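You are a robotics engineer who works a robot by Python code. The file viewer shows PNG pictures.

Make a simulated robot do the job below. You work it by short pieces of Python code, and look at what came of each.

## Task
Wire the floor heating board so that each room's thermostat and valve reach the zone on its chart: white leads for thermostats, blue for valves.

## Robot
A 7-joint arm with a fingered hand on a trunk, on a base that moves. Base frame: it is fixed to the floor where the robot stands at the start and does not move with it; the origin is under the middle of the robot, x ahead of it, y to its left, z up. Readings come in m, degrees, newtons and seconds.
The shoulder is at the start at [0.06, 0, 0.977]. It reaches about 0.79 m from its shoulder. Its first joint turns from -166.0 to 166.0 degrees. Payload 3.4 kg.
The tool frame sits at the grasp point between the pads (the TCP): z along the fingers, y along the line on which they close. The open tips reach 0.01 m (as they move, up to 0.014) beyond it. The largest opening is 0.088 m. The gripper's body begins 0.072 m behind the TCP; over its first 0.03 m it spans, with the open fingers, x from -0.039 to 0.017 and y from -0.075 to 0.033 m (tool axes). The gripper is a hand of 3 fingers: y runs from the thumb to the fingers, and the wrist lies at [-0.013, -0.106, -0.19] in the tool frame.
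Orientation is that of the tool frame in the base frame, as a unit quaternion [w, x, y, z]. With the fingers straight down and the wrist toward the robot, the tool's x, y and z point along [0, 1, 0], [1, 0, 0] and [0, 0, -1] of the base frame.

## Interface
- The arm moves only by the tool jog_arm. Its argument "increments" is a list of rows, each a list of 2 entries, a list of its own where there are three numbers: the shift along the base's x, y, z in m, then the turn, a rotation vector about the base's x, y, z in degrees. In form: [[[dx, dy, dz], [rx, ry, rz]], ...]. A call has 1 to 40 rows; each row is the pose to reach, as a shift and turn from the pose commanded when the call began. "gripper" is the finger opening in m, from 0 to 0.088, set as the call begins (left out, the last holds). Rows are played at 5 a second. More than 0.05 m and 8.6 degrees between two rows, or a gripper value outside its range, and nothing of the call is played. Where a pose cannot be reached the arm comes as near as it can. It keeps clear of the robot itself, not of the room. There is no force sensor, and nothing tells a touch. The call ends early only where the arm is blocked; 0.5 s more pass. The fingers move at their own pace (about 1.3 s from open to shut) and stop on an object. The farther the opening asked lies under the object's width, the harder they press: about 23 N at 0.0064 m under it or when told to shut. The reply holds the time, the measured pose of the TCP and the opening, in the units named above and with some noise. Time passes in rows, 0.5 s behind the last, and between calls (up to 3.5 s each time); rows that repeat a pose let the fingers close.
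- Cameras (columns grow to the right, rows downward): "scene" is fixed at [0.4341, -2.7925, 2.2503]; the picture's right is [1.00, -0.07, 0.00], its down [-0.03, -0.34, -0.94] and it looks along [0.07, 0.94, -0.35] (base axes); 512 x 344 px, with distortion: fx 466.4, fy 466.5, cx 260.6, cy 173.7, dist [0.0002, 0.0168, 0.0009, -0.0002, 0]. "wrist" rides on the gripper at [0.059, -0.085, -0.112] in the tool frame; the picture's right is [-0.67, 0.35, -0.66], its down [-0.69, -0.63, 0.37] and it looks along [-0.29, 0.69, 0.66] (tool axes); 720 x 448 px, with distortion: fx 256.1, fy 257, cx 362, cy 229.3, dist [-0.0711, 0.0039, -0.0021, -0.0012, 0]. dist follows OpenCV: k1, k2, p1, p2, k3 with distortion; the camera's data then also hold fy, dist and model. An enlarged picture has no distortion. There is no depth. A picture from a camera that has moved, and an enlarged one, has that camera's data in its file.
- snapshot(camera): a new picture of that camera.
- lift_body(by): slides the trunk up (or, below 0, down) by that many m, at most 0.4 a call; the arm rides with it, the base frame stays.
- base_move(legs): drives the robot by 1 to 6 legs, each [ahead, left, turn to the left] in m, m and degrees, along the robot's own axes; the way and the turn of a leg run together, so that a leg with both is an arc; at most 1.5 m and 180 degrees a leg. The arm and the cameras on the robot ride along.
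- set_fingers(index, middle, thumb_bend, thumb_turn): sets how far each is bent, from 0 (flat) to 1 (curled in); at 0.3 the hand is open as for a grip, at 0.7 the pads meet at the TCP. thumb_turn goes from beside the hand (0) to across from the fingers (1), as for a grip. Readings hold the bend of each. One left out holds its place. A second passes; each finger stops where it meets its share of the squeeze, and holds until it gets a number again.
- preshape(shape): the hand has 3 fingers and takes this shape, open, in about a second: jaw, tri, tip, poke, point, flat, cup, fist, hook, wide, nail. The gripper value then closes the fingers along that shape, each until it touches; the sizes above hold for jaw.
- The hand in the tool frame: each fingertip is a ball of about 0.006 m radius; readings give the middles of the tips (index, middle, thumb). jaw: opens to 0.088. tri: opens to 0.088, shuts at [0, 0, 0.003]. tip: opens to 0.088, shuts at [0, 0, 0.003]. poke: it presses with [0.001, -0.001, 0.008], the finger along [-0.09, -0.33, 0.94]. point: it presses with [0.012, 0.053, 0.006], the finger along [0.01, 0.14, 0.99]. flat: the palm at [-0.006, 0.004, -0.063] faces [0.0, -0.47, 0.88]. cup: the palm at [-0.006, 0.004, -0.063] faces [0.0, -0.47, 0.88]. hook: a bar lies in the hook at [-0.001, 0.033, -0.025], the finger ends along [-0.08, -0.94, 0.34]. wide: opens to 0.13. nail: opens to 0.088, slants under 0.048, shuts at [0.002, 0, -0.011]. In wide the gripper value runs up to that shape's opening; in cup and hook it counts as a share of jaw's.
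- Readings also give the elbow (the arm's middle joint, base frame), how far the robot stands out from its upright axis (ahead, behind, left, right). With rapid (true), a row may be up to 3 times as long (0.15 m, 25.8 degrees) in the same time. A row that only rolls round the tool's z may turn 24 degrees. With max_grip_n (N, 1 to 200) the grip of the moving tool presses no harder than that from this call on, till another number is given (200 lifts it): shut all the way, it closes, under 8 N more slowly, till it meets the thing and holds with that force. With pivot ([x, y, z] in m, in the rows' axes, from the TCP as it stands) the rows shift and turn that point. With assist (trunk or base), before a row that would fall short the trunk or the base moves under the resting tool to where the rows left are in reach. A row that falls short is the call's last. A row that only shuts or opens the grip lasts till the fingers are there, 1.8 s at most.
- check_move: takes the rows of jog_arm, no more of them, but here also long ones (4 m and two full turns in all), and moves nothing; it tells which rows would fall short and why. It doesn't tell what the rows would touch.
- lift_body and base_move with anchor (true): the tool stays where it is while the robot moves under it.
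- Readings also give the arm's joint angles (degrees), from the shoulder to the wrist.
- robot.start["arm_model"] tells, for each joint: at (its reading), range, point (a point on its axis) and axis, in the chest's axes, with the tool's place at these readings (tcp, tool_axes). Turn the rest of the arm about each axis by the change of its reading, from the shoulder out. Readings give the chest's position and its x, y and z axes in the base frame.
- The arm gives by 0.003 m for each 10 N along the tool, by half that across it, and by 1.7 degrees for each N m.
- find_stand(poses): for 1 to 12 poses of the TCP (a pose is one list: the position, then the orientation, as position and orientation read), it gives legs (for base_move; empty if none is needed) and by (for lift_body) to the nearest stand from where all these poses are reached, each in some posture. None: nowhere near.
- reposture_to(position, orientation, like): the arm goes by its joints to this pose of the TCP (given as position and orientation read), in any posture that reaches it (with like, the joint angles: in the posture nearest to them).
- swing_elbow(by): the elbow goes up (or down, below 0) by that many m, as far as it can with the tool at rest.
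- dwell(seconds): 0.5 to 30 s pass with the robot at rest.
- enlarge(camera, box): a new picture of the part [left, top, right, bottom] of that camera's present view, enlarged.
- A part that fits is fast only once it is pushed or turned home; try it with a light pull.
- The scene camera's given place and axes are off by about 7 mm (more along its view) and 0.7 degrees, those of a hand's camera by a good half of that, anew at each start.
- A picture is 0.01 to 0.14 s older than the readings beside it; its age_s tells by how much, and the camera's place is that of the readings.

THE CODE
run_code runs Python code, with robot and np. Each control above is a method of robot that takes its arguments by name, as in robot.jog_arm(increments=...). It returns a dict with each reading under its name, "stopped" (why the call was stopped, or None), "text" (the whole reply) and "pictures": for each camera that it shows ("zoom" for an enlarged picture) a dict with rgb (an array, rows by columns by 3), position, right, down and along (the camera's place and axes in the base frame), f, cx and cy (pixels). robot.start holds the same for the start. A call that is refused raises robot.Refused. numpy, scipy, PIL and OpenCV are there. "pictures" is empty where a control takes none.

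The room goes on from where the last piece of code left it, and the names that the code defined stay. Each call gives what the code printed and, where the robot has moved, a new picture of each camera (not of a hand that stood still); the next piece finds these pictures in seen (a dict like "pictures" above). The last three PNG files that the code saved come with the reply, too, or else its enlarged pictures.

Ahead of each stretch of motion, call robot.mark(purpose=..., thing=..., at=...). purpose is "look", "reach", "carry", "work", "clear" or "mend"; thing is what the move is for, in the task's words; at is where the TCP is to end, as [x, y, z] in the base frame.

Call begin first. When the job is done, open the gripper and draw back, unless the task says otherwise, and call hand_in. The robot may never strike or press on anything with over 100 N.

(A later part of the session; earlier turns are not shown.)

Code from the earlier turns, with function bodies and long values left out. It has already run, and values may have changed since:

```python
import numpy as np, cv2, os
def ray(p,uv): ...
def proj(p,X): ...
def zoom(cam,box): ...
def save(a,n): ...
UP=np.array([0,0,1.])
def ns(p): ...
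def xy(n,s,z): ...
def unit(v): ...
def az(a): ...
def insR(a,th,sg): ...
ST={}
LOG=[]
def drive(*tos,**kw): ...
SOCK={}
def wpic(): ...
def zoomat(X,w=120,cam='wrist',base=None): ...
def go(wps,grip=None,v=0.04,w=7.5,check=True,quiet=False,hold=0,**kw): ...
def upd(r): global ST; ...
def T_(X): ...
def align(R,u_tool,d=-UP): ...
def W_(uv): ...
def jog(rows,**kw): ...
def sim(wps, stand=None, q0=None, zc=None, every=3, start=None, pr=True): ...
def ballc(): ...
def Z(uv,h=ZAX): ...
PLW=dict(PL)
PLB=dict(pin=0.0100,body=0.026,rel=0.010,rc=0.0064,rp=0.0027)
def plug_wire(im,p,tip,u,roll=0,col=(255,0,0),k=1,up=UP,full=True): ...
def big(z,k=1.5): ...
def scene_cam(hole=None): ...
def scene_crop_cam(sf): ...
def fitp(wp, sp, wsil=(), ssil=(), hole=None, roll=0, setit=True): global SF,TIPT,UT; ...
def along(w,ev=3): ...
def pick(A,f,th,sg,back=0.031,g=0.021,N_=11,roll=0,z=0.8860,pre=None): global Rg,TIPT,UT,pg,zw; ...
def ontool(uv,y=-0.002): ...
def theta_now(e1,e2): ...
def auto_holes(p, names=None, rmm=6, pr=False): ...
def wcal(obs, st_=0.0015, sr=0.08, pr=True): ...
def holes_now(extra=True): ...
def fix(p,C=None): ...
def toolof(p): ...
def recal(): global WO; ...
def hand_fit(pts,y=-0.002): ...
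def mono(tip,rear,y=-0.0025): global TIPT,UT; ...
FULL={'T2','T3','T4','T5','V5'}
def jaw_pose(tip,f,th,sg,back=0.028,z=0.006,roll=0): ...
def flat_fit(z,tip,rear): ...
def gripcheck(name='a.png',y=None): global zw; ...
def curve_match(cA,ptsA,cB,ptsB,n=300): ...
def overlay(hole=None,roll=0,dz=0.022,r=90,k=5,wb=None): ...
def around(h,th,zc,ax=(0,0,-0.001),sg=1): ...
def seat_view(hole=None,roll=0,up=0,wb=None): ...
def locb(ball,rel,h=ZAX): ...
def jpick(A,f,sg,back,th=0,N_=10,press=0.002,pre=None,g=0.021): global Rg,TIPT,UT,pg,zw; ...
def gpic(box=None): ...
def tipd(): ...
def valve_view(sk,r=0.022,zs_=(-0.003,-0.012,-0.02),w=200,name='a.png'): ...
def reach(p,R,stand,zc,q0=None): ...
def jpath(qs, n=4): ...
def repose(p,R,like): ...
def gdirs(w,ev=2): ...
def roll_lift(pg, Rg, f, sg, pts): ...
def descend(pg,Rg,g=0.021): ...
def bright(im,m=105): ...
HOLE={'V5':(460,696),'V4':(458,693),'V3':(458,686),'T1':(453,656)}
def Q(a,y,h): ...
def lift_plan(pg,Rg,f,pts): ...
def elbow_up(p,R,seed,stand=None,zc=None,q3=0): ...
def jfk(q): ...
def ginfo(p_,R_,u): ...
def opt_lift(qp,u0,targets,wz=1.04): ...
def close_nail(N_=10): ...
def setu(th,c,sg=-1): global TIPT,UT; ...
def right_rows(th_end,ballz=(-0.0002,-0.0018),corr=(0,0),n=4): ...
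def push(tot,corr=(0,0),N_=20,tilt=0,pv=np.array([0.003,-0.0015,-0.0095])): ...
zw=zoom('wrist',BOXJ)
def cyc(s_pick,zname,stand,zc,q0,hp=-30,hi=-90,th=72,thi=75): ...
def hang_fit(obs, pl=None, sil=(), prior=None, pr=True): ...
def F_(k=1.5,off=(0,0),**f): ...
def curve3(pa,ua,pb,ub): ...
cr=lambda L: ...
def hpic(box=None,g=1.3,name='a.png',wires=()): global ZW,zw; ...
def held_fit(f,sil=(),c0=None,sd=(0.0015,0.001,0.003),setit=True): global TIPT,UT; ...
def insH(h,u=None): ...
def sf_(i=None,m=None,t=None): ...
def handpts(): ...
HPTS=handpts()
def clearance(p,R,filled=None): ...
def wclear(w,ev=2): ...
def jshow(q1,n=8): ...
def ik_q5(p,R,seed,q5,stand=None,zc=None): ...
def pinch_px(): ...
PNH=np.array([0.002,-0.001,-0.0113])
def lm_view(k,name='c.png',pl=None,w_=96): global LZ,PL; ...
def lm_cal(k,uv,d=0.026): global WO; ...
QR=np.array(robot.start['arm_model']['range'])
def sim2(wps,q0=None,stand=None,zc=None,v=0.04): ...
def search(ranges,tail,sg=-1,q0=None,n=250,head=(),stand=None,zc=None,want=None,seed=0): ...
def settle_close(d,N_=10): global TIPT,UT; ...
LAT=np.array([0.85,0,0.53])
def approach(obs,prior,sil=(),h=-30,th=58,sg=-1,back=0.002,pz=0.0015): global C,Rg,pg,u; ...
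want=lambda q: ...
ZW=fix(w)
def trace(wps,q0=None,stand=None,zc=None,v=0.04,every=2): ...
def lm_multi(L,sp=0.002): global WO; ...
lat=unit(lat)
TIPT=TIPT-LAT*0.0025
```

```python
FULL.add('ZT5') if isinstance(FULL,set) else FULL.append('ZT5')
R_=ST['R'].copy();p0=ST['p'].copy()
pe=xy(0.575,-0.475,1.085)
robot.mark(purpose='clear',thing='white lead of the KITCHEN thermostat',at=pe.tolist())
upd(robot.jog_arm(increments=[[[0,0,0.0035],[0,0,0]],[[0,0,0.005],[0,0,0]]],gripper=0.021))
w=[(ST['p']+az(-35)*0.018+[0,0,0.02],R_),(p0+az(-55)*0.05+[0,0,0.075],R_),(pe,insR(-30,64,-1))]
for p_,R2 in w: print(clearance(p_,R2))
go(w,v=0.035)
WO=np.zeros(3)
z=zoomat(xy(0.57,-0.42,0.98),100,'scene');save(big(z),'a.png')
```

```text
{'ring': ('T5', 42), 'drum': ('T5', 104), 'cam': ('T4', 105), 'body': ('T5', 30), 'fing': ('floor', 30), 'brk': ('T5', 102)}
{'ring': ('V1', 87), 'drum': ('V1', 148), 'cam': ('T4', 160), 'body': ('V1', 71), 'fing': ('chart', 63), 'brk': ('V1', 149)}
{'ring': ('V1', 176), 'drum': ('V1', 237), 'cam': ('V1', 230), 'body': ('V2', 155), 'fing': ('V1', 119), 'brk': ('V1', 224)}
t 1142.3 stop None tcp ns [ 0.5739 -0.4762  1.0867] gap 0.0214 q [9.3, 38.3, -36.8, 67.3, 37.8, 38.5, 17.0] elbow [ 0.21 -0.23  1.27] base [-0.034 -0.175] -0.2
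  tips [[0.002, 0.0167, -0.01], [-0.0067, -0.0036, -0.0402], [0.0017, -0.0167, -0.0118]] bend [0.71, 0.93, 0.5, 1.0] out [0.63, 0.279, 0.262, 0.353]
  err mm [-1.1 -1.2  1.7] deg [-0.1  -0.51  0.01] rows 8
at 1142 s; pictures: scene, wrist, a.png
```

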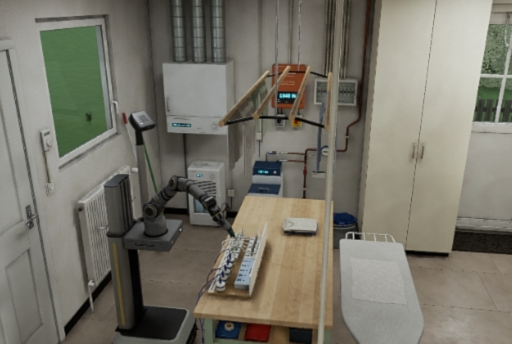

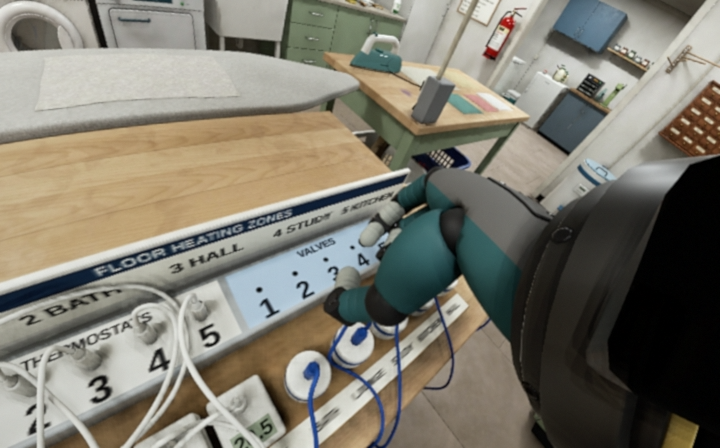

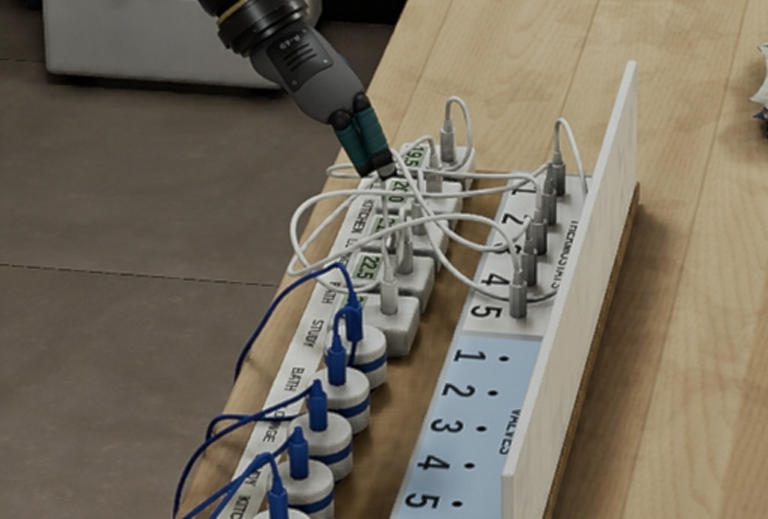

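```python
z=zoomat(SOCK['ZT4']+[0,0,0.02],40,'scene');Z=fix(z);im=big(z)
im0=im.copy()
for k in['ZT1','ZT2','ZT3','ZT4','ZT5']: plug_wire(im,Z,SOCK[k]-[0,0,PLW['pin']],-UP,k=1.5)
save(np.hstack([im0[:,200:600],im[:,200:600]]),'a.png')
w=zoom('wrist',[250,290,510,448]);save(big(w),'b.png');HW8=fix(w)
z=zoomat(xy(0.50,-0.60,0.92),70,'scene');save(cv2.resize(z['rgb'],None,fx=2,fy=2,interpolation=cv2.INTER_CUBIC),'c.png');ZSB=fix(z)
```

```text
at 1142 s; pictures: a.png, b.png, c.png
```

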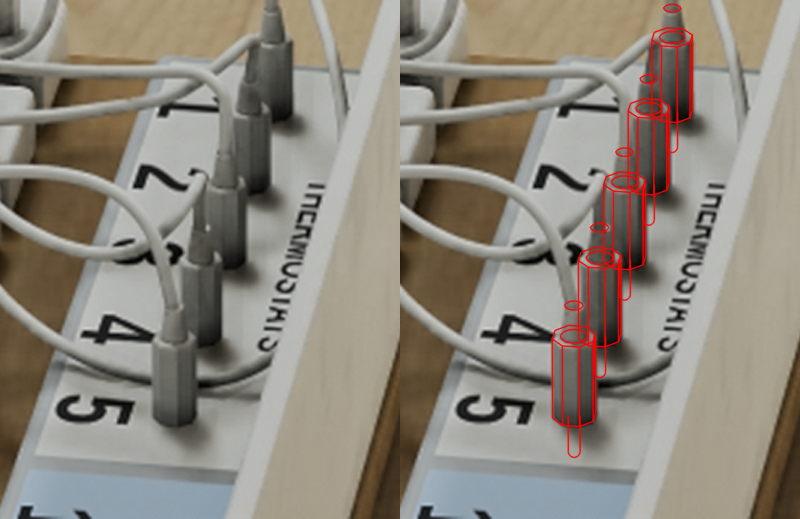

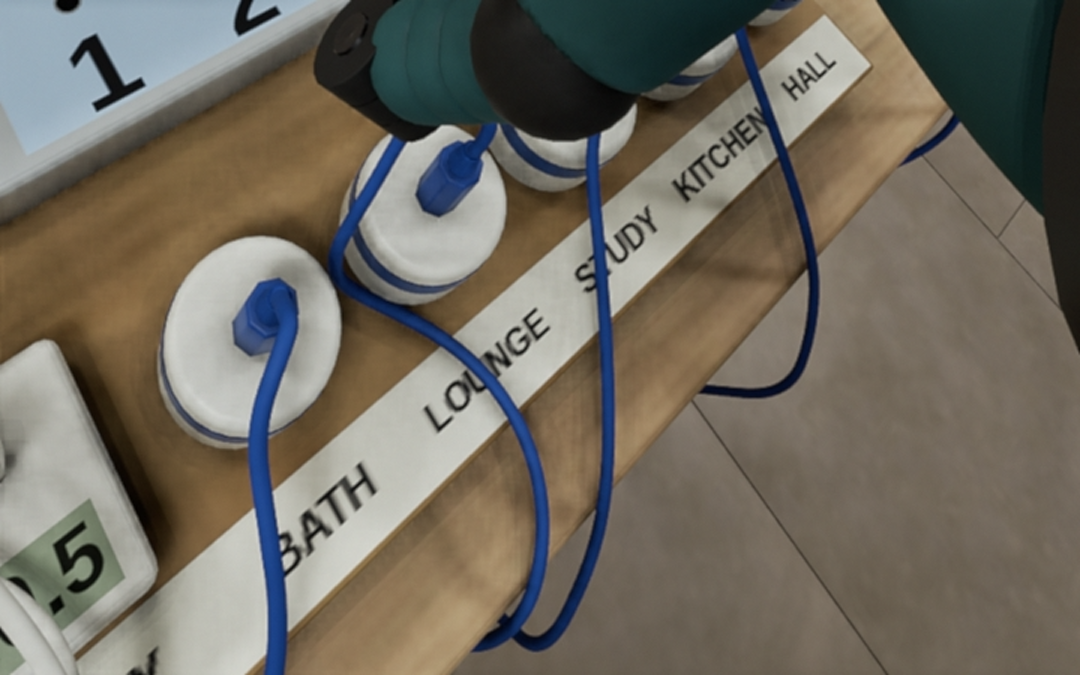

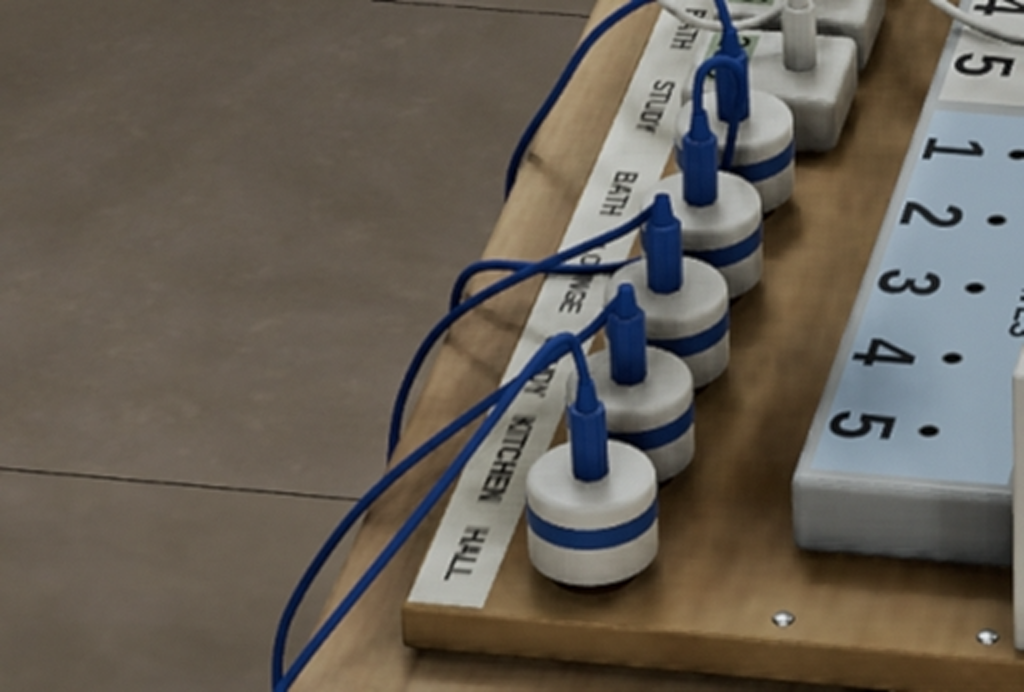

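```python
PL=PLB
BH={'V1':xy(0.468,-0.397,0.623),'V2':xy(0.45,-0.476,0.68),'V3':xy(0.44,-0.52,0.63),'V4':xy(0.45,-0.66,0.62),'V5':xy(0.46,-0.747,0.624)}
Rg=insR(-30,58,-1)
for st in[(-0.034,-0.38,0),(-0.08,-0.38,0),(-0.11,-0.38,0)]:
    print(st)
    for k in['V1','V5']: print('  ',k,reach(BH[k]-Rg@PNH,Rg,st,1.081,[-17,87,-26,96,7,-28,87]))
    for k in['V1','V5']: print('   mid',k,reach(xy(0.39,ns(BH[k])[1],0.92),insR(-25,65,-1),st,1.081,[-60,41,-69,139,19,4,75]))
    for k in['ZV1','ZV5']: print('  ',k,reach(SOCK[k]+[0,0,0.006],Rg,st,1.081,[6,54,-26,65,45,20,19]))
print(QR)
print([ (k,ns(SOCK[k]).round(4)) for k in SOCK if 'V' in k])
```

```text
(-0.034, -0.38, 0)
   V1 ([-20.0, 85.0, -13.0, 97.0, 31.0, -41.0, 63.0], np.float64(0.0), np.float64(0.0), 'elb', [0.28, -0.3, 1.07], 'wr', [0.32, -0.36, 0.77])
   V5 ([40.0, 97.0, -14.0, 55.0, -44.0, -28.0, 88.0], np.float64(0.0), np.float64(0.0), 'elb', [0.22, -0.55, 1.02], 'wr', [0.31, -0.71, 0.77])
   mid V1 ([-92.0, 34.0, -84.0, 146.0, 17.0, 1.0, 75.0], np.float64(0.0), np.float64(0.0), 'elb', [0.06, -0.23, 1.29], 'wr', [0.26, -0.34, 1.09])
   mid V5 ([60.0, 29.0, 8.0, 109.0, -92.0, -9.0, 115.0], np.float64(0.0), np.float64(0.0), 'elb', [0.11, -0.51, 1.29], 'wr', [0.26, -0.69, 1.09])
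   ZV1 ([-21.0, 52.0, -39.0, 80.0, 33.0, 13.0, 48.0], np.float64(0.0), np.float64(0.0), 'elb', [0.24, -0.32, 1.22], 'wr', [0.51, -0.42, 1.09])
   ZV5 ([14.0, 58.0, -21.0, 61.0, 40.0, 19.0, 21.0], np.float64(0.0), np.float64(0.0), 'elb', [0.25, -0.45, 1.19], 'wr', [0.51, -0.6, 1.09])
(-0.08, -0.38, 0)
   V1 ([-20.0, 88.0, -16.0, 86.0, 34.0, -32.0, 60.0], np.float64(0.0), np.float64(0.0), 'elb', [0.23, -0.3, 1.06], 'wr', [0.32, -0.36, 0.77])
   V5 ([40.0, 105.0, -11.0, 36.0, -61.0, -19.0, 106.0], np.float64(0.0), np.float64(0.0), 'elb', [0.16, -0.54, 0.98], 'wr', [0.31, -0.71, 0.77])
   mid V1 ([-77.0, 36.0, -73.0, 135.0, 15.0, 3.0, 76.0], np.float64(0.0), np.float64(0.0), 'elb', [0.05, -0.23, 1.29], 'wr', [0.26, -0.34, 1.09])
   mid V5 ([70.0, 37.0, 27.0, 101.0, -48.0, 5.0, 66.0], np.float64(0.0), np.float64(0.0), 'elb', [0.06, -0.54, 1.27], 'wr', [0.26, -0.69, 1.09])
   ZV1 ([-16.0, 62.0, -39.0, 61.0, 28.0, 21.0, 58.0], np.float64(0.0), np.float64(0.0), 'elb', [0.22, -0.33, 1.18], 'wr', [0.51, -0.42, 1.09])
   ZV5 ([15.0, 75.0, -31.0, 29.0, 37.0, 32.0, 37.0], np.float64(0.0), np.float64(0.0), 'elb', [0.23, -0.46, 1.12], 'wr', [0.51, -0.6, 1.09])
(-0.11, -0.38, 0)
   V1 ([-21.0, 90.0, -20.0, 78.0, 38.0, -26.0, 58.0], np.float64(0.0), np.float64(0.0), 'elb', [0.2, -0.3, 1.05], 'wr', [0.32, -0.36, 0.77])
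   V5 ([39.0, 116.0, -20.0, 14.0, -88.0, -15.0, 144.0], np.float64(0.007), np.float64(0.4), 'elb', [0.11, -0.53, 0.94], 'wr', [0.31, -0.7, 0.77])
   mid V1 ([-69.0, 37.0, -67.0, 128.0, 13.0, 5.0, 77.0], np.float64(0.0), np.float64(0.0), 'elb', [0.04, -0.23, 1.28], 'wr', [0.26, -0.34, 1.09])
   mid V5 ([61.0, 39.0, 21.0, 95.0, -33.0, 6.0, 56.0], np.float64(0.0), np.float64(0.0), 'elb', [0.05, -0.54, 1.26], 'wr', [0.26, -0.69, 1.09])
   ZV1 ([-11.0, 71.0, -41.0, 42.0, 27.0, 30.0, 63.0], np.float64(0.0), np.float64(0.0), 'elb', [0.21, -0.35, 1.14], 'wr', [0.51, -0.42, 1.09])
   ZV5 ([18.0, 88.0, -60.0, 8.0, 60.0, 41.0, 47.0], np.float64(0.0273), np.float64(0.1), 'elb', [0.19, -0.49, 1.07], 'wr', [0.49, -0.59, 1.08])
[[-164.  164.]
 [ -84.  118.]
 [-147.  147.]
 [   2.  147.]
 [-164.  164.]
 [-115.  115.]
 [-172.  172.]]
[('V1', array([ 0.5494, -0.4547,  0.9379])), ('ZV1', array([ 0.6562, -0.4546,  0.9301])), ('V2', array([ 0.5488, -0.5138,  0.9378])), ('ZV2', array([ 0.6558, -0.5006,  0.9301])), ('V3', array([ 0.5483, -0.5729,  0.9378])), ('ZV3', array([ 0.6554, -0.5466,  0.9301])), ('V4', array([ 0.5477, -0.632 ,  0.9378])), ('ZV4', array([ 0.655 , -0.5926,  0.9301])), ('V5', array([ 0.5472, -0.6912,  0.9379])), ('ZV5', array([ 0.6545, -0.6387,  0.9301]))]
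at 1142 s; pictures: none, as the robot has not moved
```

```python
Ls=[l for l in LOG if abs(l['time_s']-1030.4)<0.2 or abs(l['time_s']-1085.1)<0.2 or abs(l['time_s']-888.7)<0.2]
ims=[]
for l in Ls:
    im=np.clip(l['w']['rgb'][0:260,380:700].astype(float)*1.5,0,255).astype(np.uint8);im=cv2.resize(im,None,fx=3,fy=3,interpolation=cv2.INTER_CUBIC)
    for k,X in BH.items():
        uv=proj(fix(l['w']),X)[0];cv2.circle(im,(int((uv[0]-380+.5)*3),int((uv[1]+.5)*3)),5,(255,0,0),1);cv2.putText(im,k,(int((uv[0]-380)*3)+6,int(uv[1]*3)),0,0.5,(255,255,0),1)
    ims.append(im)
for im,n_ in zip(ims,'abc'): save(im,n_+'.png')
print([l['time_s'] for l in Ls])
```

```text
[888.7, 1030.4, 1085.1]
at 1142 s; pictures: a.png, b.png, c.png
```

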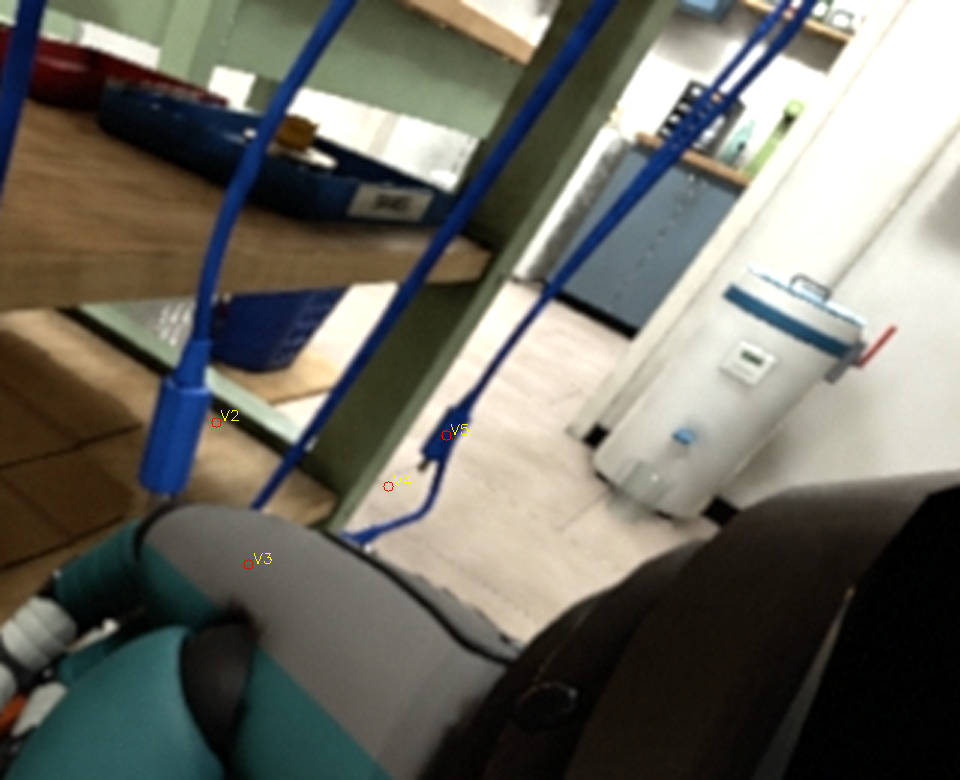

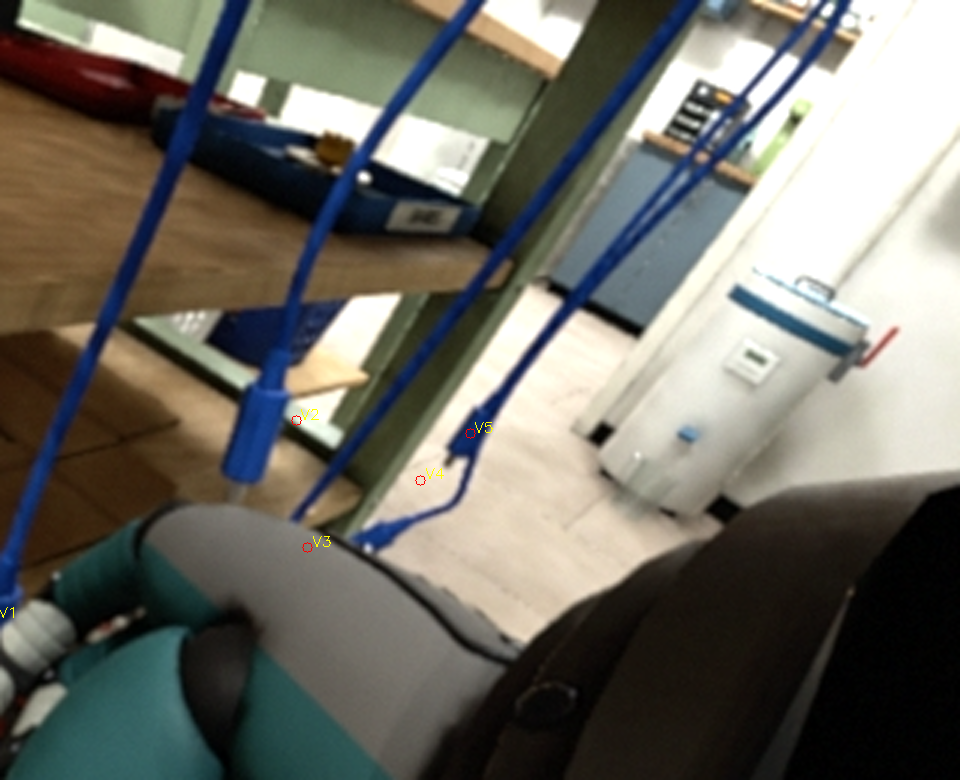

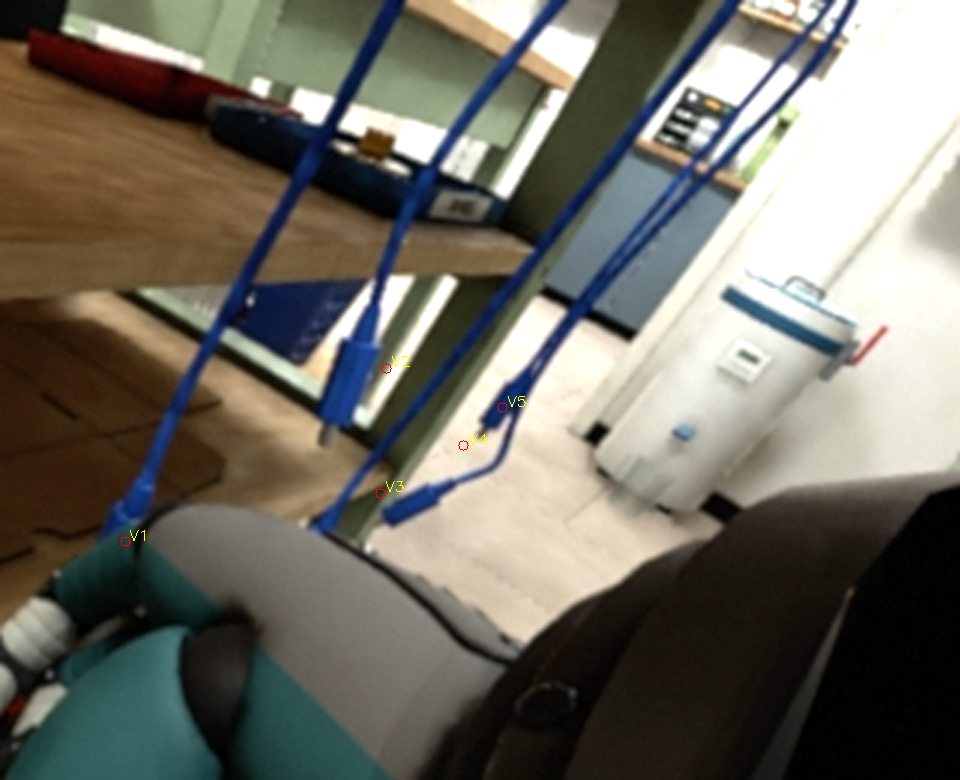

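```python
def q3(uv): return ((uv[0]+.5)/3-.5+380,(uv[1]+.5)/3-.5)
Ws=[fix(l['w']) for l in Ls]
def tri3(pts):
    A=np.zeros((3,3));b=np.zeros(3)
    for W,uv in zip(Ws,pts):
        if uv is None: continue
        o,d=ray(W,q3(uv));P=np.eye(3)-np.outer(d,d);A+=P;b+=P@o
    X=np.linalg.solve(A,b);return X,[np.round((proj(W,X)[0]-q3(uv))*3,1).tolist() for W,uv in zip(Ws,pts) if uv is not None]
for nm,pts in dict(V2c=[(174,437),(255,435),(348,385)],V2rel=[(199,343),(281,353),(371,310)],V3rel=[None,(298,520),(333,512)],V4rel=[(380,530),(408,522),(452,483)],V4kink=[(428,510),(458,503),(497,466)],V5c=[(442,440),(470,436),(505,406)]).items():
    X,r=tri3(pts);print(nm,ns(X).round(3),r)
```

```text
V2c [ 0.459 -0.477  0.67 ] [[0.2, 2.2], [0.6, 0.1], [-0.6, -1.8]]
V2rel [ 0.466 -0.482  0.691] [[0.1, 1.2], [-0.2, -0.5], [0.1, -0.4]]
V3rel [ 0.543 -0.853  0.473] [[2.1, 6.4], [-2.1, -6.1]]
V4rel [ 0.444 -0.666  0.599] [[-2.0, 0.1], [1.6, -1.5], [0.3, 1.3]]
V4kink [ 0.432 -0.669  0.617] [[0.5, 0.5], [-0.8, -0.5], [0.3, 0.0]]
V5c [ 0.451 -0.699  0.636] [[0.1, -1.3], [-0.8, 0.4], [0.7, 0.7]]
at 1142 s; pictures: none, as the robot has not moved
```

```python
BH['V2']=xy(0.459,-0.477,0.67);BH['V5']=xy(0.451,-0.699,0.636)
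Cg=BH['V2'];ug=unit(xy(-0.25,0.18,-0.95))
def grasp_R(h,u,th=58,sg=-1): return align(insR(h,th,sg),unit([sg*np.cos(np.radians(th)),0,np.sin(np.radians(th))]),u)
Rg=grasp_R(-20,ug);pg=Cg-ug*0.002-Rg@PNH;pre=pg+az(-15)*0.048+[0,0,0.012]
st=(-0.04,-0.30,0)
q0=reach(ST['p'],ST['R'],st,1.081)[0];print(q0)
wp,r=search([[(0.38,0.42),(-0.55,-0.42),(1.02,1.08),(-45,10),(55,78)],[(0.36,0.39),(-0.55,-0.44),(0.82,0.88),(-45,0),(55,75)]],[(pre,Rg),(pg,Rg)],q0=q0,stand=st,n=200)
trace(wp,q0=q0,stand=st,every=3)
```

```text
[-13.0, 27.0, -41.0, 85.0, 18.0, 30.0, 39.0]
[[0.414, -0.53, 1.08, -29.151, 55.897], [0.375, -0.485, 0.855, -28.749, 75.0]] {'q': [17.0, 69.0, -7.0, 95.0, 9.0, -13.0, 54.0], 'err': np.float64(0.0), 'margin': 10, 'jump': 9, 'travel': 438}
0 [ 0.561 -0.483  1.086] [-13.0, 24.0, -41.0, 88.0, 18.0, 28.0, 38.0] elb [ 0.15 -0.29  1.31] wr [ 0.42 -0.44  1.25] hand-table 218
3 [ 0.465 -0.516  1.084] [-10.0, 5.0, -42.0, 111.0, 18.0, 20.0, 26.0] elb [ 0.07 -0.31  1.34] wr [ 0.32 -0.48  1.24] hand-table 214
6 [ 0.394 -0.518  1.028] [-4.0, -4.0, -39.0, 128.0, 10.0, 11.0, 25.0] elb [ 0.03 -0.32  1.34] wr [ 0.26 -0.47  1.19] hand-table 174
9 [ 0.378 -0.492  0.919] [0.0, 10.0, -30.0, 137.0, 8.0, -7.0, 31.0] elb [ 0.1  -0.32  1.33] wr [ 0.26 -0.44  1.09] hand-table 90
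12 [ 0.377 -0.486  0.806] [9.0, 35.0, -18.0, 132.0, 6.0, -20.0, 43.0] elb [ 0.19 -0.34  1.28] wr [ 0.28 -0.43  0.99] hand-table 57
15 [ 0.401 -0.489  0.695] [21.0, 59.0, -7.0, 113.0, 3.0, -22.0, 52.0] elb [ 0.24 -0.39  1.19] wr [ 0.3  -0.45  0.89] hand-table 49
18 [ 0.461 -0.475  0.661] [17.0, 69.0, -7.0, 95.0, 9.0, -13.0, 54.0] elb [ 0.26 -0.38  1.14] wr [ 0.36 -0.45  0.85] hand-table 2
at 1142 s; pictures: none, as the robot has not moved
```

```python
def tclear(p,R):
    out={}
    for nm,P in HPTS.items():
        Q=ns(p+P@R.T)
        d1=np.hypot(np.maximum(0.457-Q[:,0],0),np.maximum(np.maximum(Q[:,2]-0.881,0.84-Q[:,2]),0));d2=np.where(Q[:,2]<0.86,0.50-Q[:,0],1)
        out[nm]=int(round(np.minimum(d1,d2).min()*1e3))
    return out
for nm,P in HPTS.items(): print(nm,P.min(0).round(3),P.max(0).round(3))
for h in(-20,-30,-40,-50,-60):
    for th in(58,54):
        Rg=grasp_R(h,ug,th);pg=Cg-ug*0.002-Rg@PNH;print(h,th,tclear(pg,Rg))
```

```text
ring [-0.053 -0.138 -0.214] [ 0.027 -0.008 -0.078]
drum [-0.067 -0.161 -0.244] [ 0.041 -0.051 -0.135]
cam [ 0.036 -0.123 -0.146] [ 0.08  -0.08  -0.103]
body [-0.039 -0.075 -0.102] [ 0.017  0.033 -0.072]
fing [-0.021 -0.05  -0.045] [ 0.014  0.049 -0.015]
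brk [ 0.02  -0.101 -0.124] [ 0.058 -0.055 -0.12 ]
-20 58 {'ring': 38, 'drum': 38, 'cam': 2, 'body': 33, 'fing': 23, 'brk': 23}
-20 54 {'ring': 47, 'drum': 49, 'cam': 6, 'body': 37, 'fing': 25, 'brk': 27}
-30 58 {'ring': 44, 'drum': 47, 'cam': 9, 'body': 26, 'fing': 16, 'brk': 30}
-30 54 {'ring': 53, 'drum': 57, 'cam': 14, 'body': 30, 'fing': 17, 'brk': 36}
-40 58 {'ring': 47, 'drum': 52, 'cam': 18, 'body': 20, 'fing': 9, 'brk': 40}
-40 54 {'ring': 55, 'drum': 61, 'cam': 25, 'body': 23, 'fing': 10, 'brk': 47}
-50 58 {'ring': 48, 'drum': 53, 'cam': 29, 'body': 13, 'fing': 3, 'brk': 50}
-50 54 {'ring': 56, 'drum': 61, 'cam': 34, 'body': 16, 'fing': 4, 'brk': 56}
-60 58 {'ring': 47, 'drum': 50, 'cam': 36, 'body': 7, 'fing': -2, 'brk': 58}
-60 54 {'ring': 55, 'drum': 57, 'cam': 41, 'body': 10, 'fing': -2, 'brk': 63}
at 1142 s; pictures: none, as the robot has not moved
```

```python
Rg=grasp_R(-38,ug,56);pg=Cg-ug*0.002-Rg@PNH;pre=pg+az(-5)*0.055+[0,0,0.010]
robot.mark(purpose='reach',thing='blue lead of the LOUNGE valve',at=pg.tolist())
drive(st,anchor=True)
wp,r=search([[(0.38,0.42),(-0.55,-0.42),(1.02,1.08),(-45,10),(55,78)],[(0.35,0.375),(-0.52,-0.44),(0.82,0.88),(-45,0),(55,75)]],[(pre,Rg)],n=200)
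trace(wp,every=2)
```

```text
t 1145.5 stop None tcp ns [ 0.5763 -0.4729  1.0853] gap 0.0214 q [-17.1, 29.2, -46.9, 84.3, 24.3, 31.3, 35.6] elbow [ 0.17 -0.28  1.3 ] base [-0.037 -0.297] 0.1
  tips [[0.002, 0.0167, -0.01], [-0.0067, -0.0036, -0.0402], [0.0017, -0.0167, -0.0118]] bend [0.71, 0.93, 0.5, 1.0] out [0.635, 0.278, 0.266, 0.279]
[[0.42, -0.55, 1.02, -33.414, 76.439], [0.363, -0.52, 0.876, -23.94, 74.408]] {'q': [54.0, 68.0, 17.0, 105.0, -22.0, -17.0, 38.0], 'err': np.float64(0.0), 'margin': 12, 'jump': 13, 'travel': 470}
0 [ 0.568 -0.478  1.086] [-17.0, 28.0, -47.0, 86.0, 24.0, 31.0, 34.0] elb [ 0.17 -0.28  1.3 ] wr [ 0.43 -0.43  1.25] hand-table 218
2 [ 0.515 -0.51   1.076] [-16.0, 20.0, -48.0, 96.0, 21.0, 28.0, 26.0] elb [ 0.14 -0.29  1.32] wr [ 0.39 -0.46  1.25] hand-table 209
4 [ 0.451 -0.54   1.047] [-14.0, 13.0, -50.0, 108.0, 17.0, 24.0, 18.0] elb [ 0.11 -0.3   1.33] wr [ 0.34 -0.49  1.22] hand-table 182
6 [ 0.401 -0.549  0.992] [-13.0, 11.0, -51.0, 120.0, 17.0, 14.0, 15.0] elb [ 0.1  -0.31  1.33] wr [ 0.3  -0.49  1.17] hand-table 140
8 [ 0.372 -0.532  0.924] [3.0, 13.0, -33.0, 132.0, 24.0, -2.0, 11.0] elb [ 0.11 -0.32  1.33] wr [ 0.27 -0.46  1.1 ] hand-table 97
10 [ 0.363 -0.515  0.851] [27.0, 23.0, -7.0, 134.0, 13.0, -15.0, 25.0] elb [ 0.14 -0.36  1.31] wr [ 0.26 -0.45  1.03] hand-table 73
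12 [ 0.369 -0.5    0.777] [44.0, 40.0, 7.0, 127.0, -5.0, -21.0, 35.0] elb [ 0.17 -0.43  1.26] wr [ 0.26 -0.47  0.96] hand-table 72
14 [ 0.39  -0.485  0.705] [51.0, 59.0, 13.0, 114.0, -16.0, -20.0, 37.0] elb [ 0.18 -0.48  1.19] wr [ 0.28 -0.49  0.89] hand-table 76
16 [ 0.406 -0.478  0.671] [54.0, 68.0, 17.0, 105.0, -22.0, -17.0, 38.0] elb [ 0.18 -0.5   1.15] wr [ 0.29 -0.5   0.86] hand-table 71
at 1146 s; pictures: scene, wrist
```

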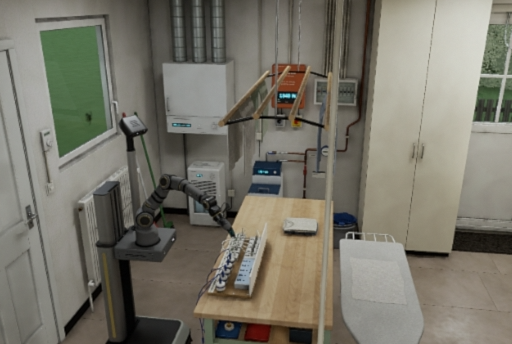

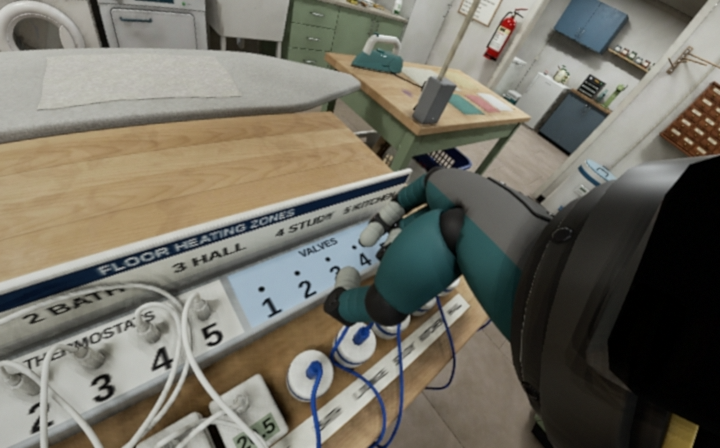

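```python
lm_view('ZT5','c.png',w_=60)
go(wp,grip=0.024,v=0.045)
hpic([220,130,460,280],g=1.5,wires=[(Cg,ug)])
```

```text
mm per px 0.07633532504517317
t 1149.0 stop None tcp ns [ 0.408  -0.4787  0.673 ] gap 0.0231 q [51.8, 67.3, 15.4, 104.8, -23.2, -17.2, 41.2] elbow [ 0.19 -0.49  1.15] base [-0.037 -0.296] 0.1
  tips [[0.0019, 0.018, -0.01], [-0.0067, -0.0036, -0.0402], [0.0017, -0.0185, -0.011]] bend [0.7, 0.93, 0.5, 1.0] out [0.476, 0.278, 0.266, 0.279]
  err mm [ 1.8 -0.6  1.8] deg [ 0.09  0.11 -0.06] rows 15
at 1149 s; pictures: scene, wrist, c.png, a.png
```

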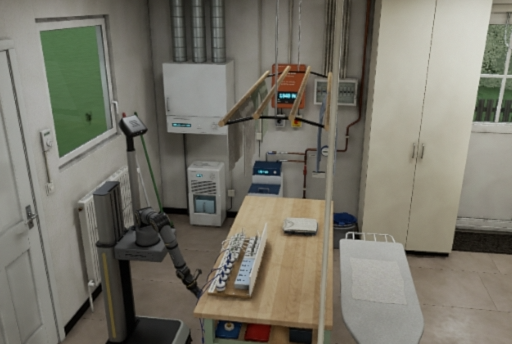

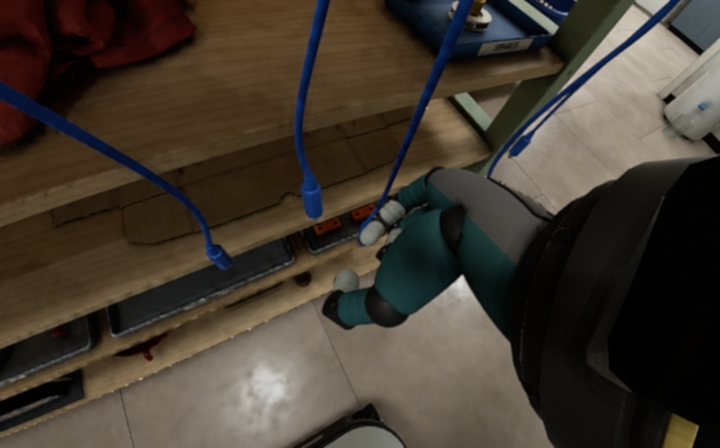

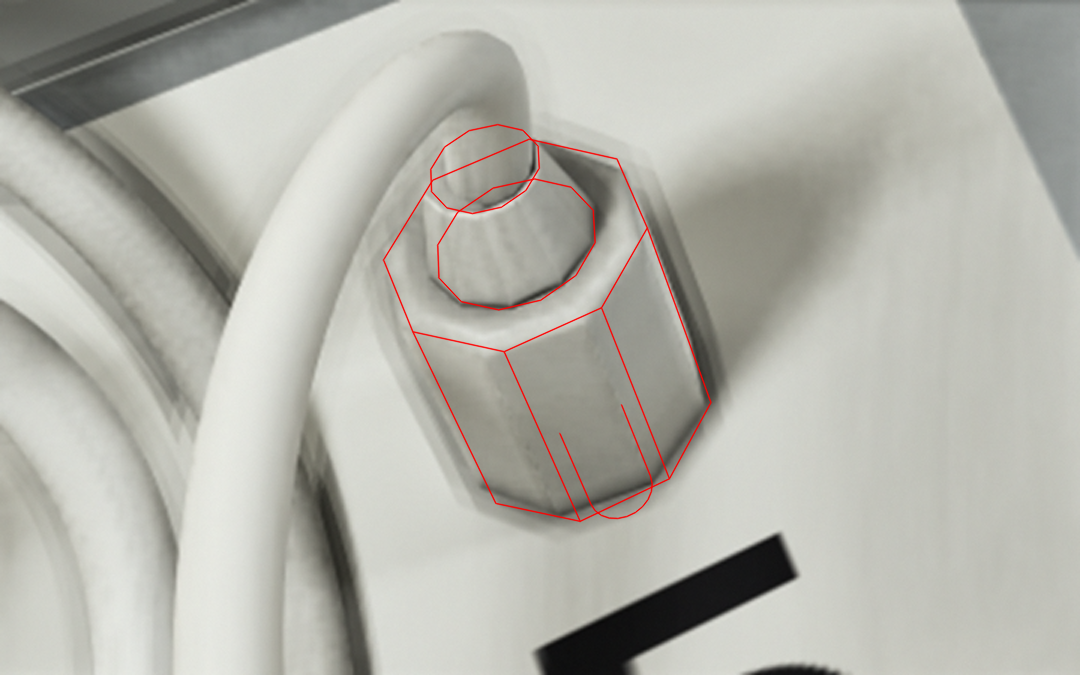

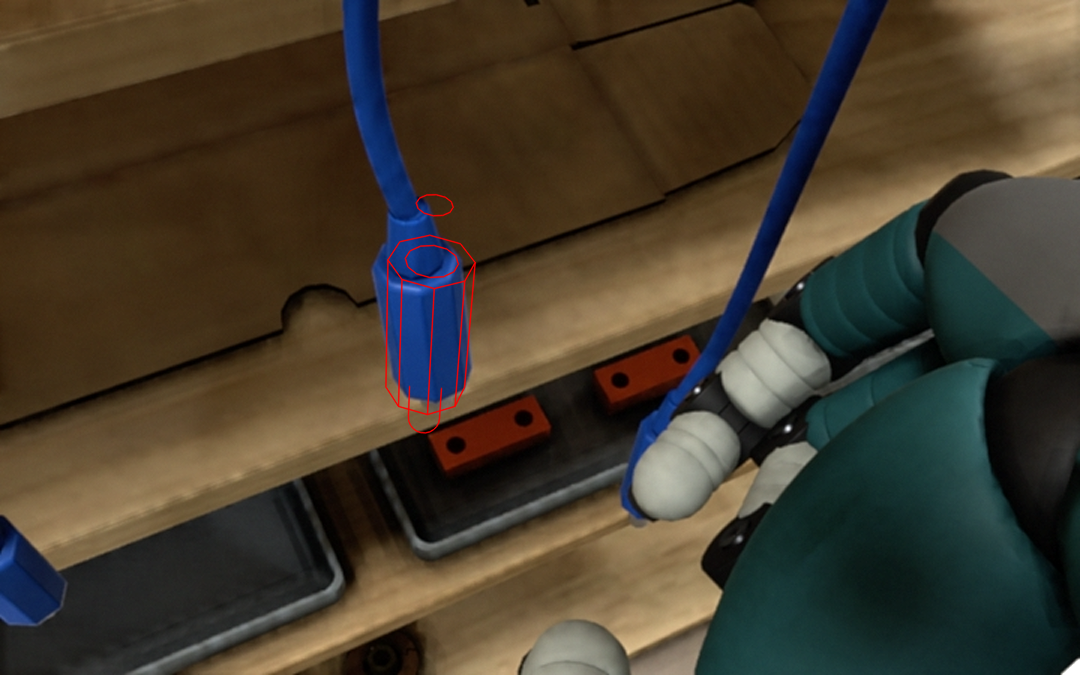

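```python
WB1=fix(wpic())
hpic([335,185,410,260],g=1.8,name='b.png');ZV3=ZW
hpic([175,215,265,285],g=1.8,name='c.png');ZV1=ZW
hpic([262,165,362,230],g=1.8)
```

```text
at 1149 s; pictures: b.png, c.png, a.png
```

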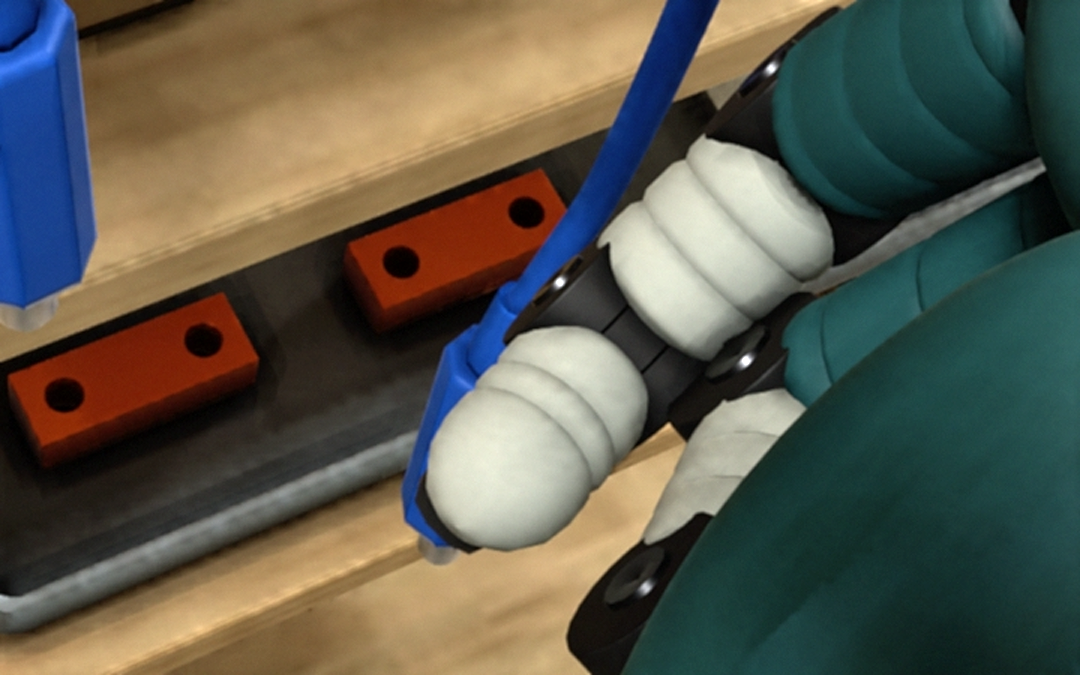

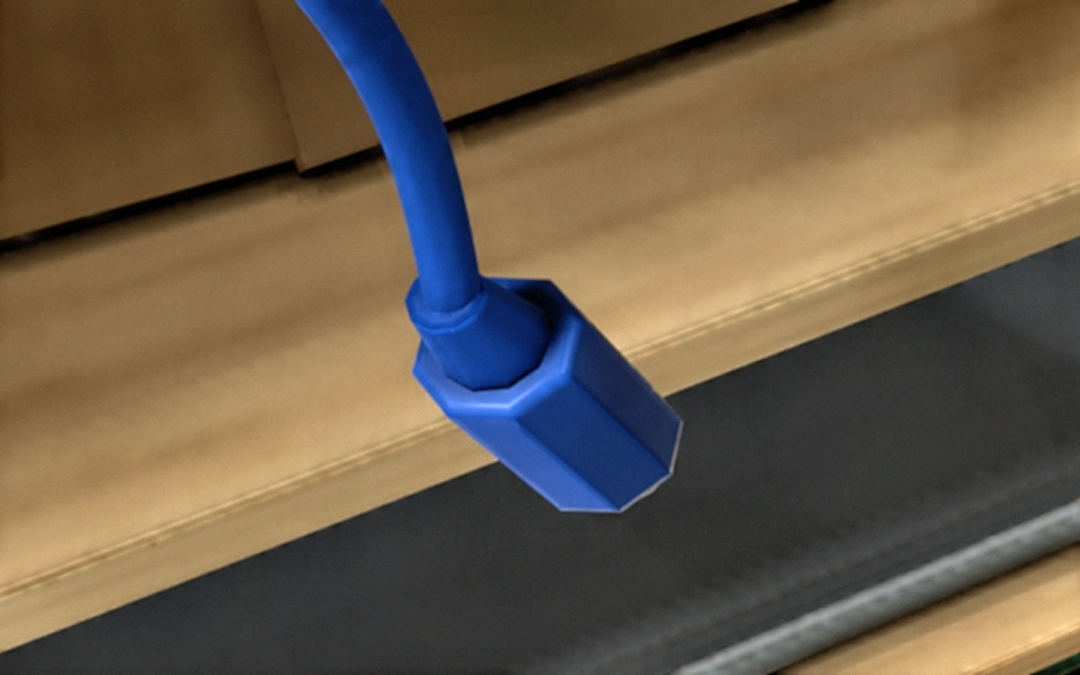

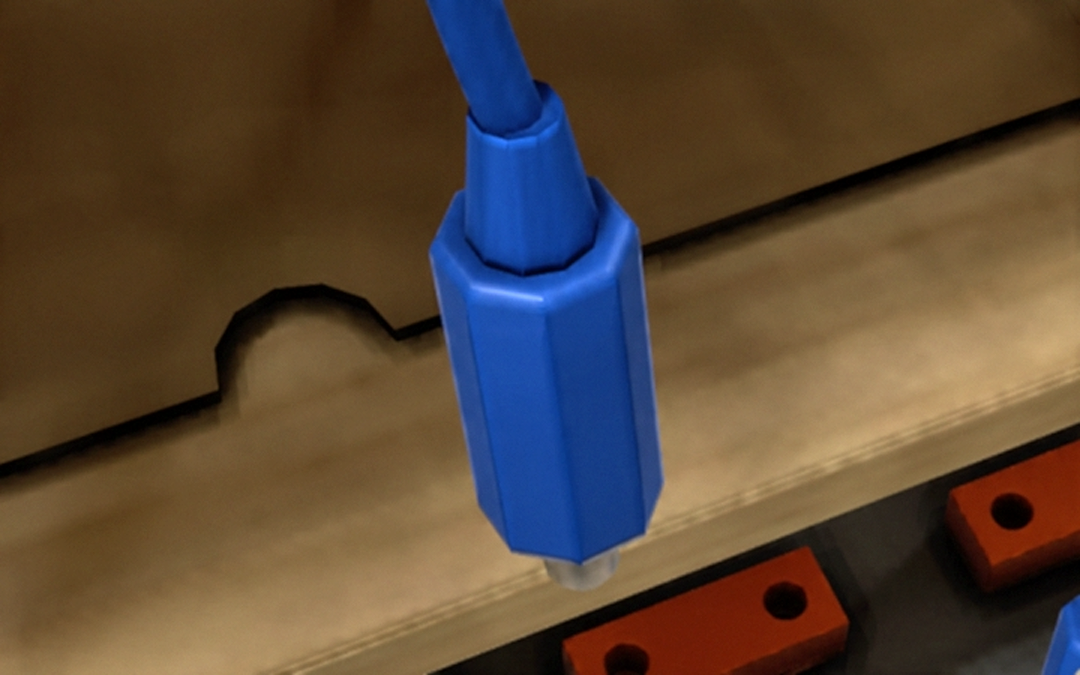

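```python
obs=[(ZW,F_(rel=(515,111),rear=(532,228),front=(570,497),ball=(582,554)),0.0002)]
sil=[(ZW,[W_(a) for a in[(431,255),(640,240),(478,495),(662,478)]])]
C,u=hang_fit(obs,sil=sil,prior=(Cg,np.array([0.01,0.01,0.01])))
obs2=obs+[(Ws[2],dict(rel=q3((371,310)),rear=q3((360,342)),front=q3((335,424)),ball=q3((326,440))),0.001),(Ws[1],dict(rel=q3((281,353)),rear=q3((269,390)),front=q3((243,476))),0.001)]
C,u=hang_fit(obs2,sil=sil,prior=(Cg,np.array([0.01,0.01,0.01])))
save(plug_wire(np.clip(big(zw)*1.8,0,255).astype(np.uint8),ZW,C+u*(PL['pin']+0.013),u,k=1.5),'a.png')
C3,u3=hang_fit([(ZV3,F_(rel=(520,300),rear=(492,370),ball=(440,543)),0.0004),(Ws[2],dict(rel=q3((333,512))),0.002)],prior=(xy(0.45,-0.52,0.61),np.array([0.03]*3)))
C1,u1=hang_fit([(ZV1,F_(rel=(447,303),rear=(497,345),front=(613,452)),0.0003),(Ws[2],dict(rel=q3((148,483)),rear=q3((128,515))),0.001)],sil=[(ZV1,[W_(a) for a in[(414,373),(550,281),(560,510),(682,421)]])],prior=(BH['V1'],np.array([0.02]*3)))
```

```text
C [ 0.4563 -0.4755  0.6769] u [-0.16 -0.   -0.99] sd [2.7 1.  4.6] [0.02 0.01 0.01] cost 2.0
C [ 0.4599 -0.477   0.6706] u [-0.19  0.01 -0.98] sd [0.2 0.1 0.4] [0.01 0.01 0.01] cost 9.2
C [ 0.4507 -0.5284  0.5866] u [-0.2   0.17 -0.97] sd [0.9 1.  2.5] [0.01 0.02 0.01] cost 3.5
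C [ 0.4712 -0.3996  0.6178] u [-0.02  0.01 -1.  ] sd [0.4 0.2 0.7] [0.01 0.01 0.01] cost 6.4
at 1149 s; pictures: a.png
```

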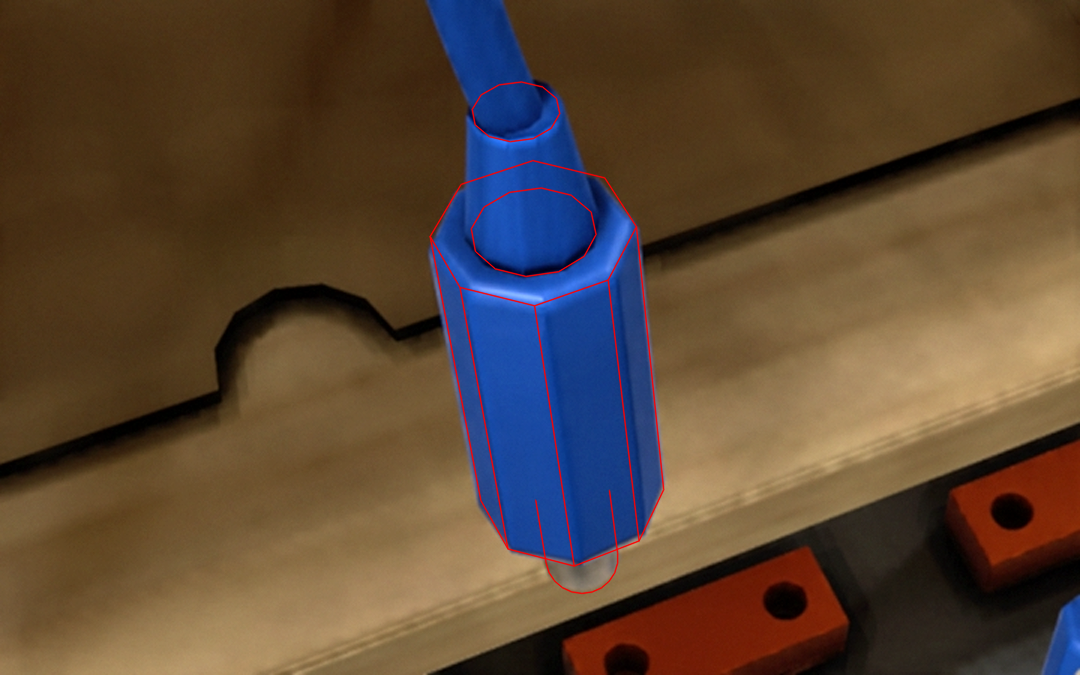

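```python
BH['V3']=C3.copy();BH['V1']=C1.copy();U3=u3.copy();U1=u1.copy()
def approach2(h,th=57,back=0.002,hin=None,dl=0.0):
    global Rg,pg
    Rg=grasp_R(h,u,th);pg=C-u*back-Rg@(PNH-LAT*dl);print(tclear(pg,Rg))
    assert min(tclear(pg,Rg).values())>5
    go([(pg+az(h if hin is None else hin)*0.016+[0,0,0.003],Rg),(pg,Rg)],v=0.014)
    hpic([290,205,410,280],g=1.7,wires=[(C,u)]);print(T_(C),pinch_px())
approach2(-42,57,hin=-35)
```

```text
{'ring': 55, 'drum': 64, 'cam': 35, 'body': 21, 'fing': 7, 'brk': 57}
t 1150.8 stop None tcp ns [ 0.4598 -0.4745  0.6592] gap 0.0231 q [37.0, 71.2, 8.3, 96.2, -13.5, -22.5, 35.8] elbow [ 0.23 -0.45  1.13] base [-0.037 -0.296] 0.1
  tips [[0.0019, 0.018, -0.01], [-0.0067, -0.0036, -0.0402], [0.0017, -0.0185, -0.011]] bend [0.7, 0.93, 0.5, 1.0] out [0.532, 0.278, 0.266, 0.279]
  err mm [-2.4  0.2 -2.3] deg [-0.22  0.17 -0.  ] rows 7
[  3.4   0.4 -11.2] [[706.0, 285.0], [519.0, 677.0]]
at 1151 s; pictures: scene, wrist, a.png
```

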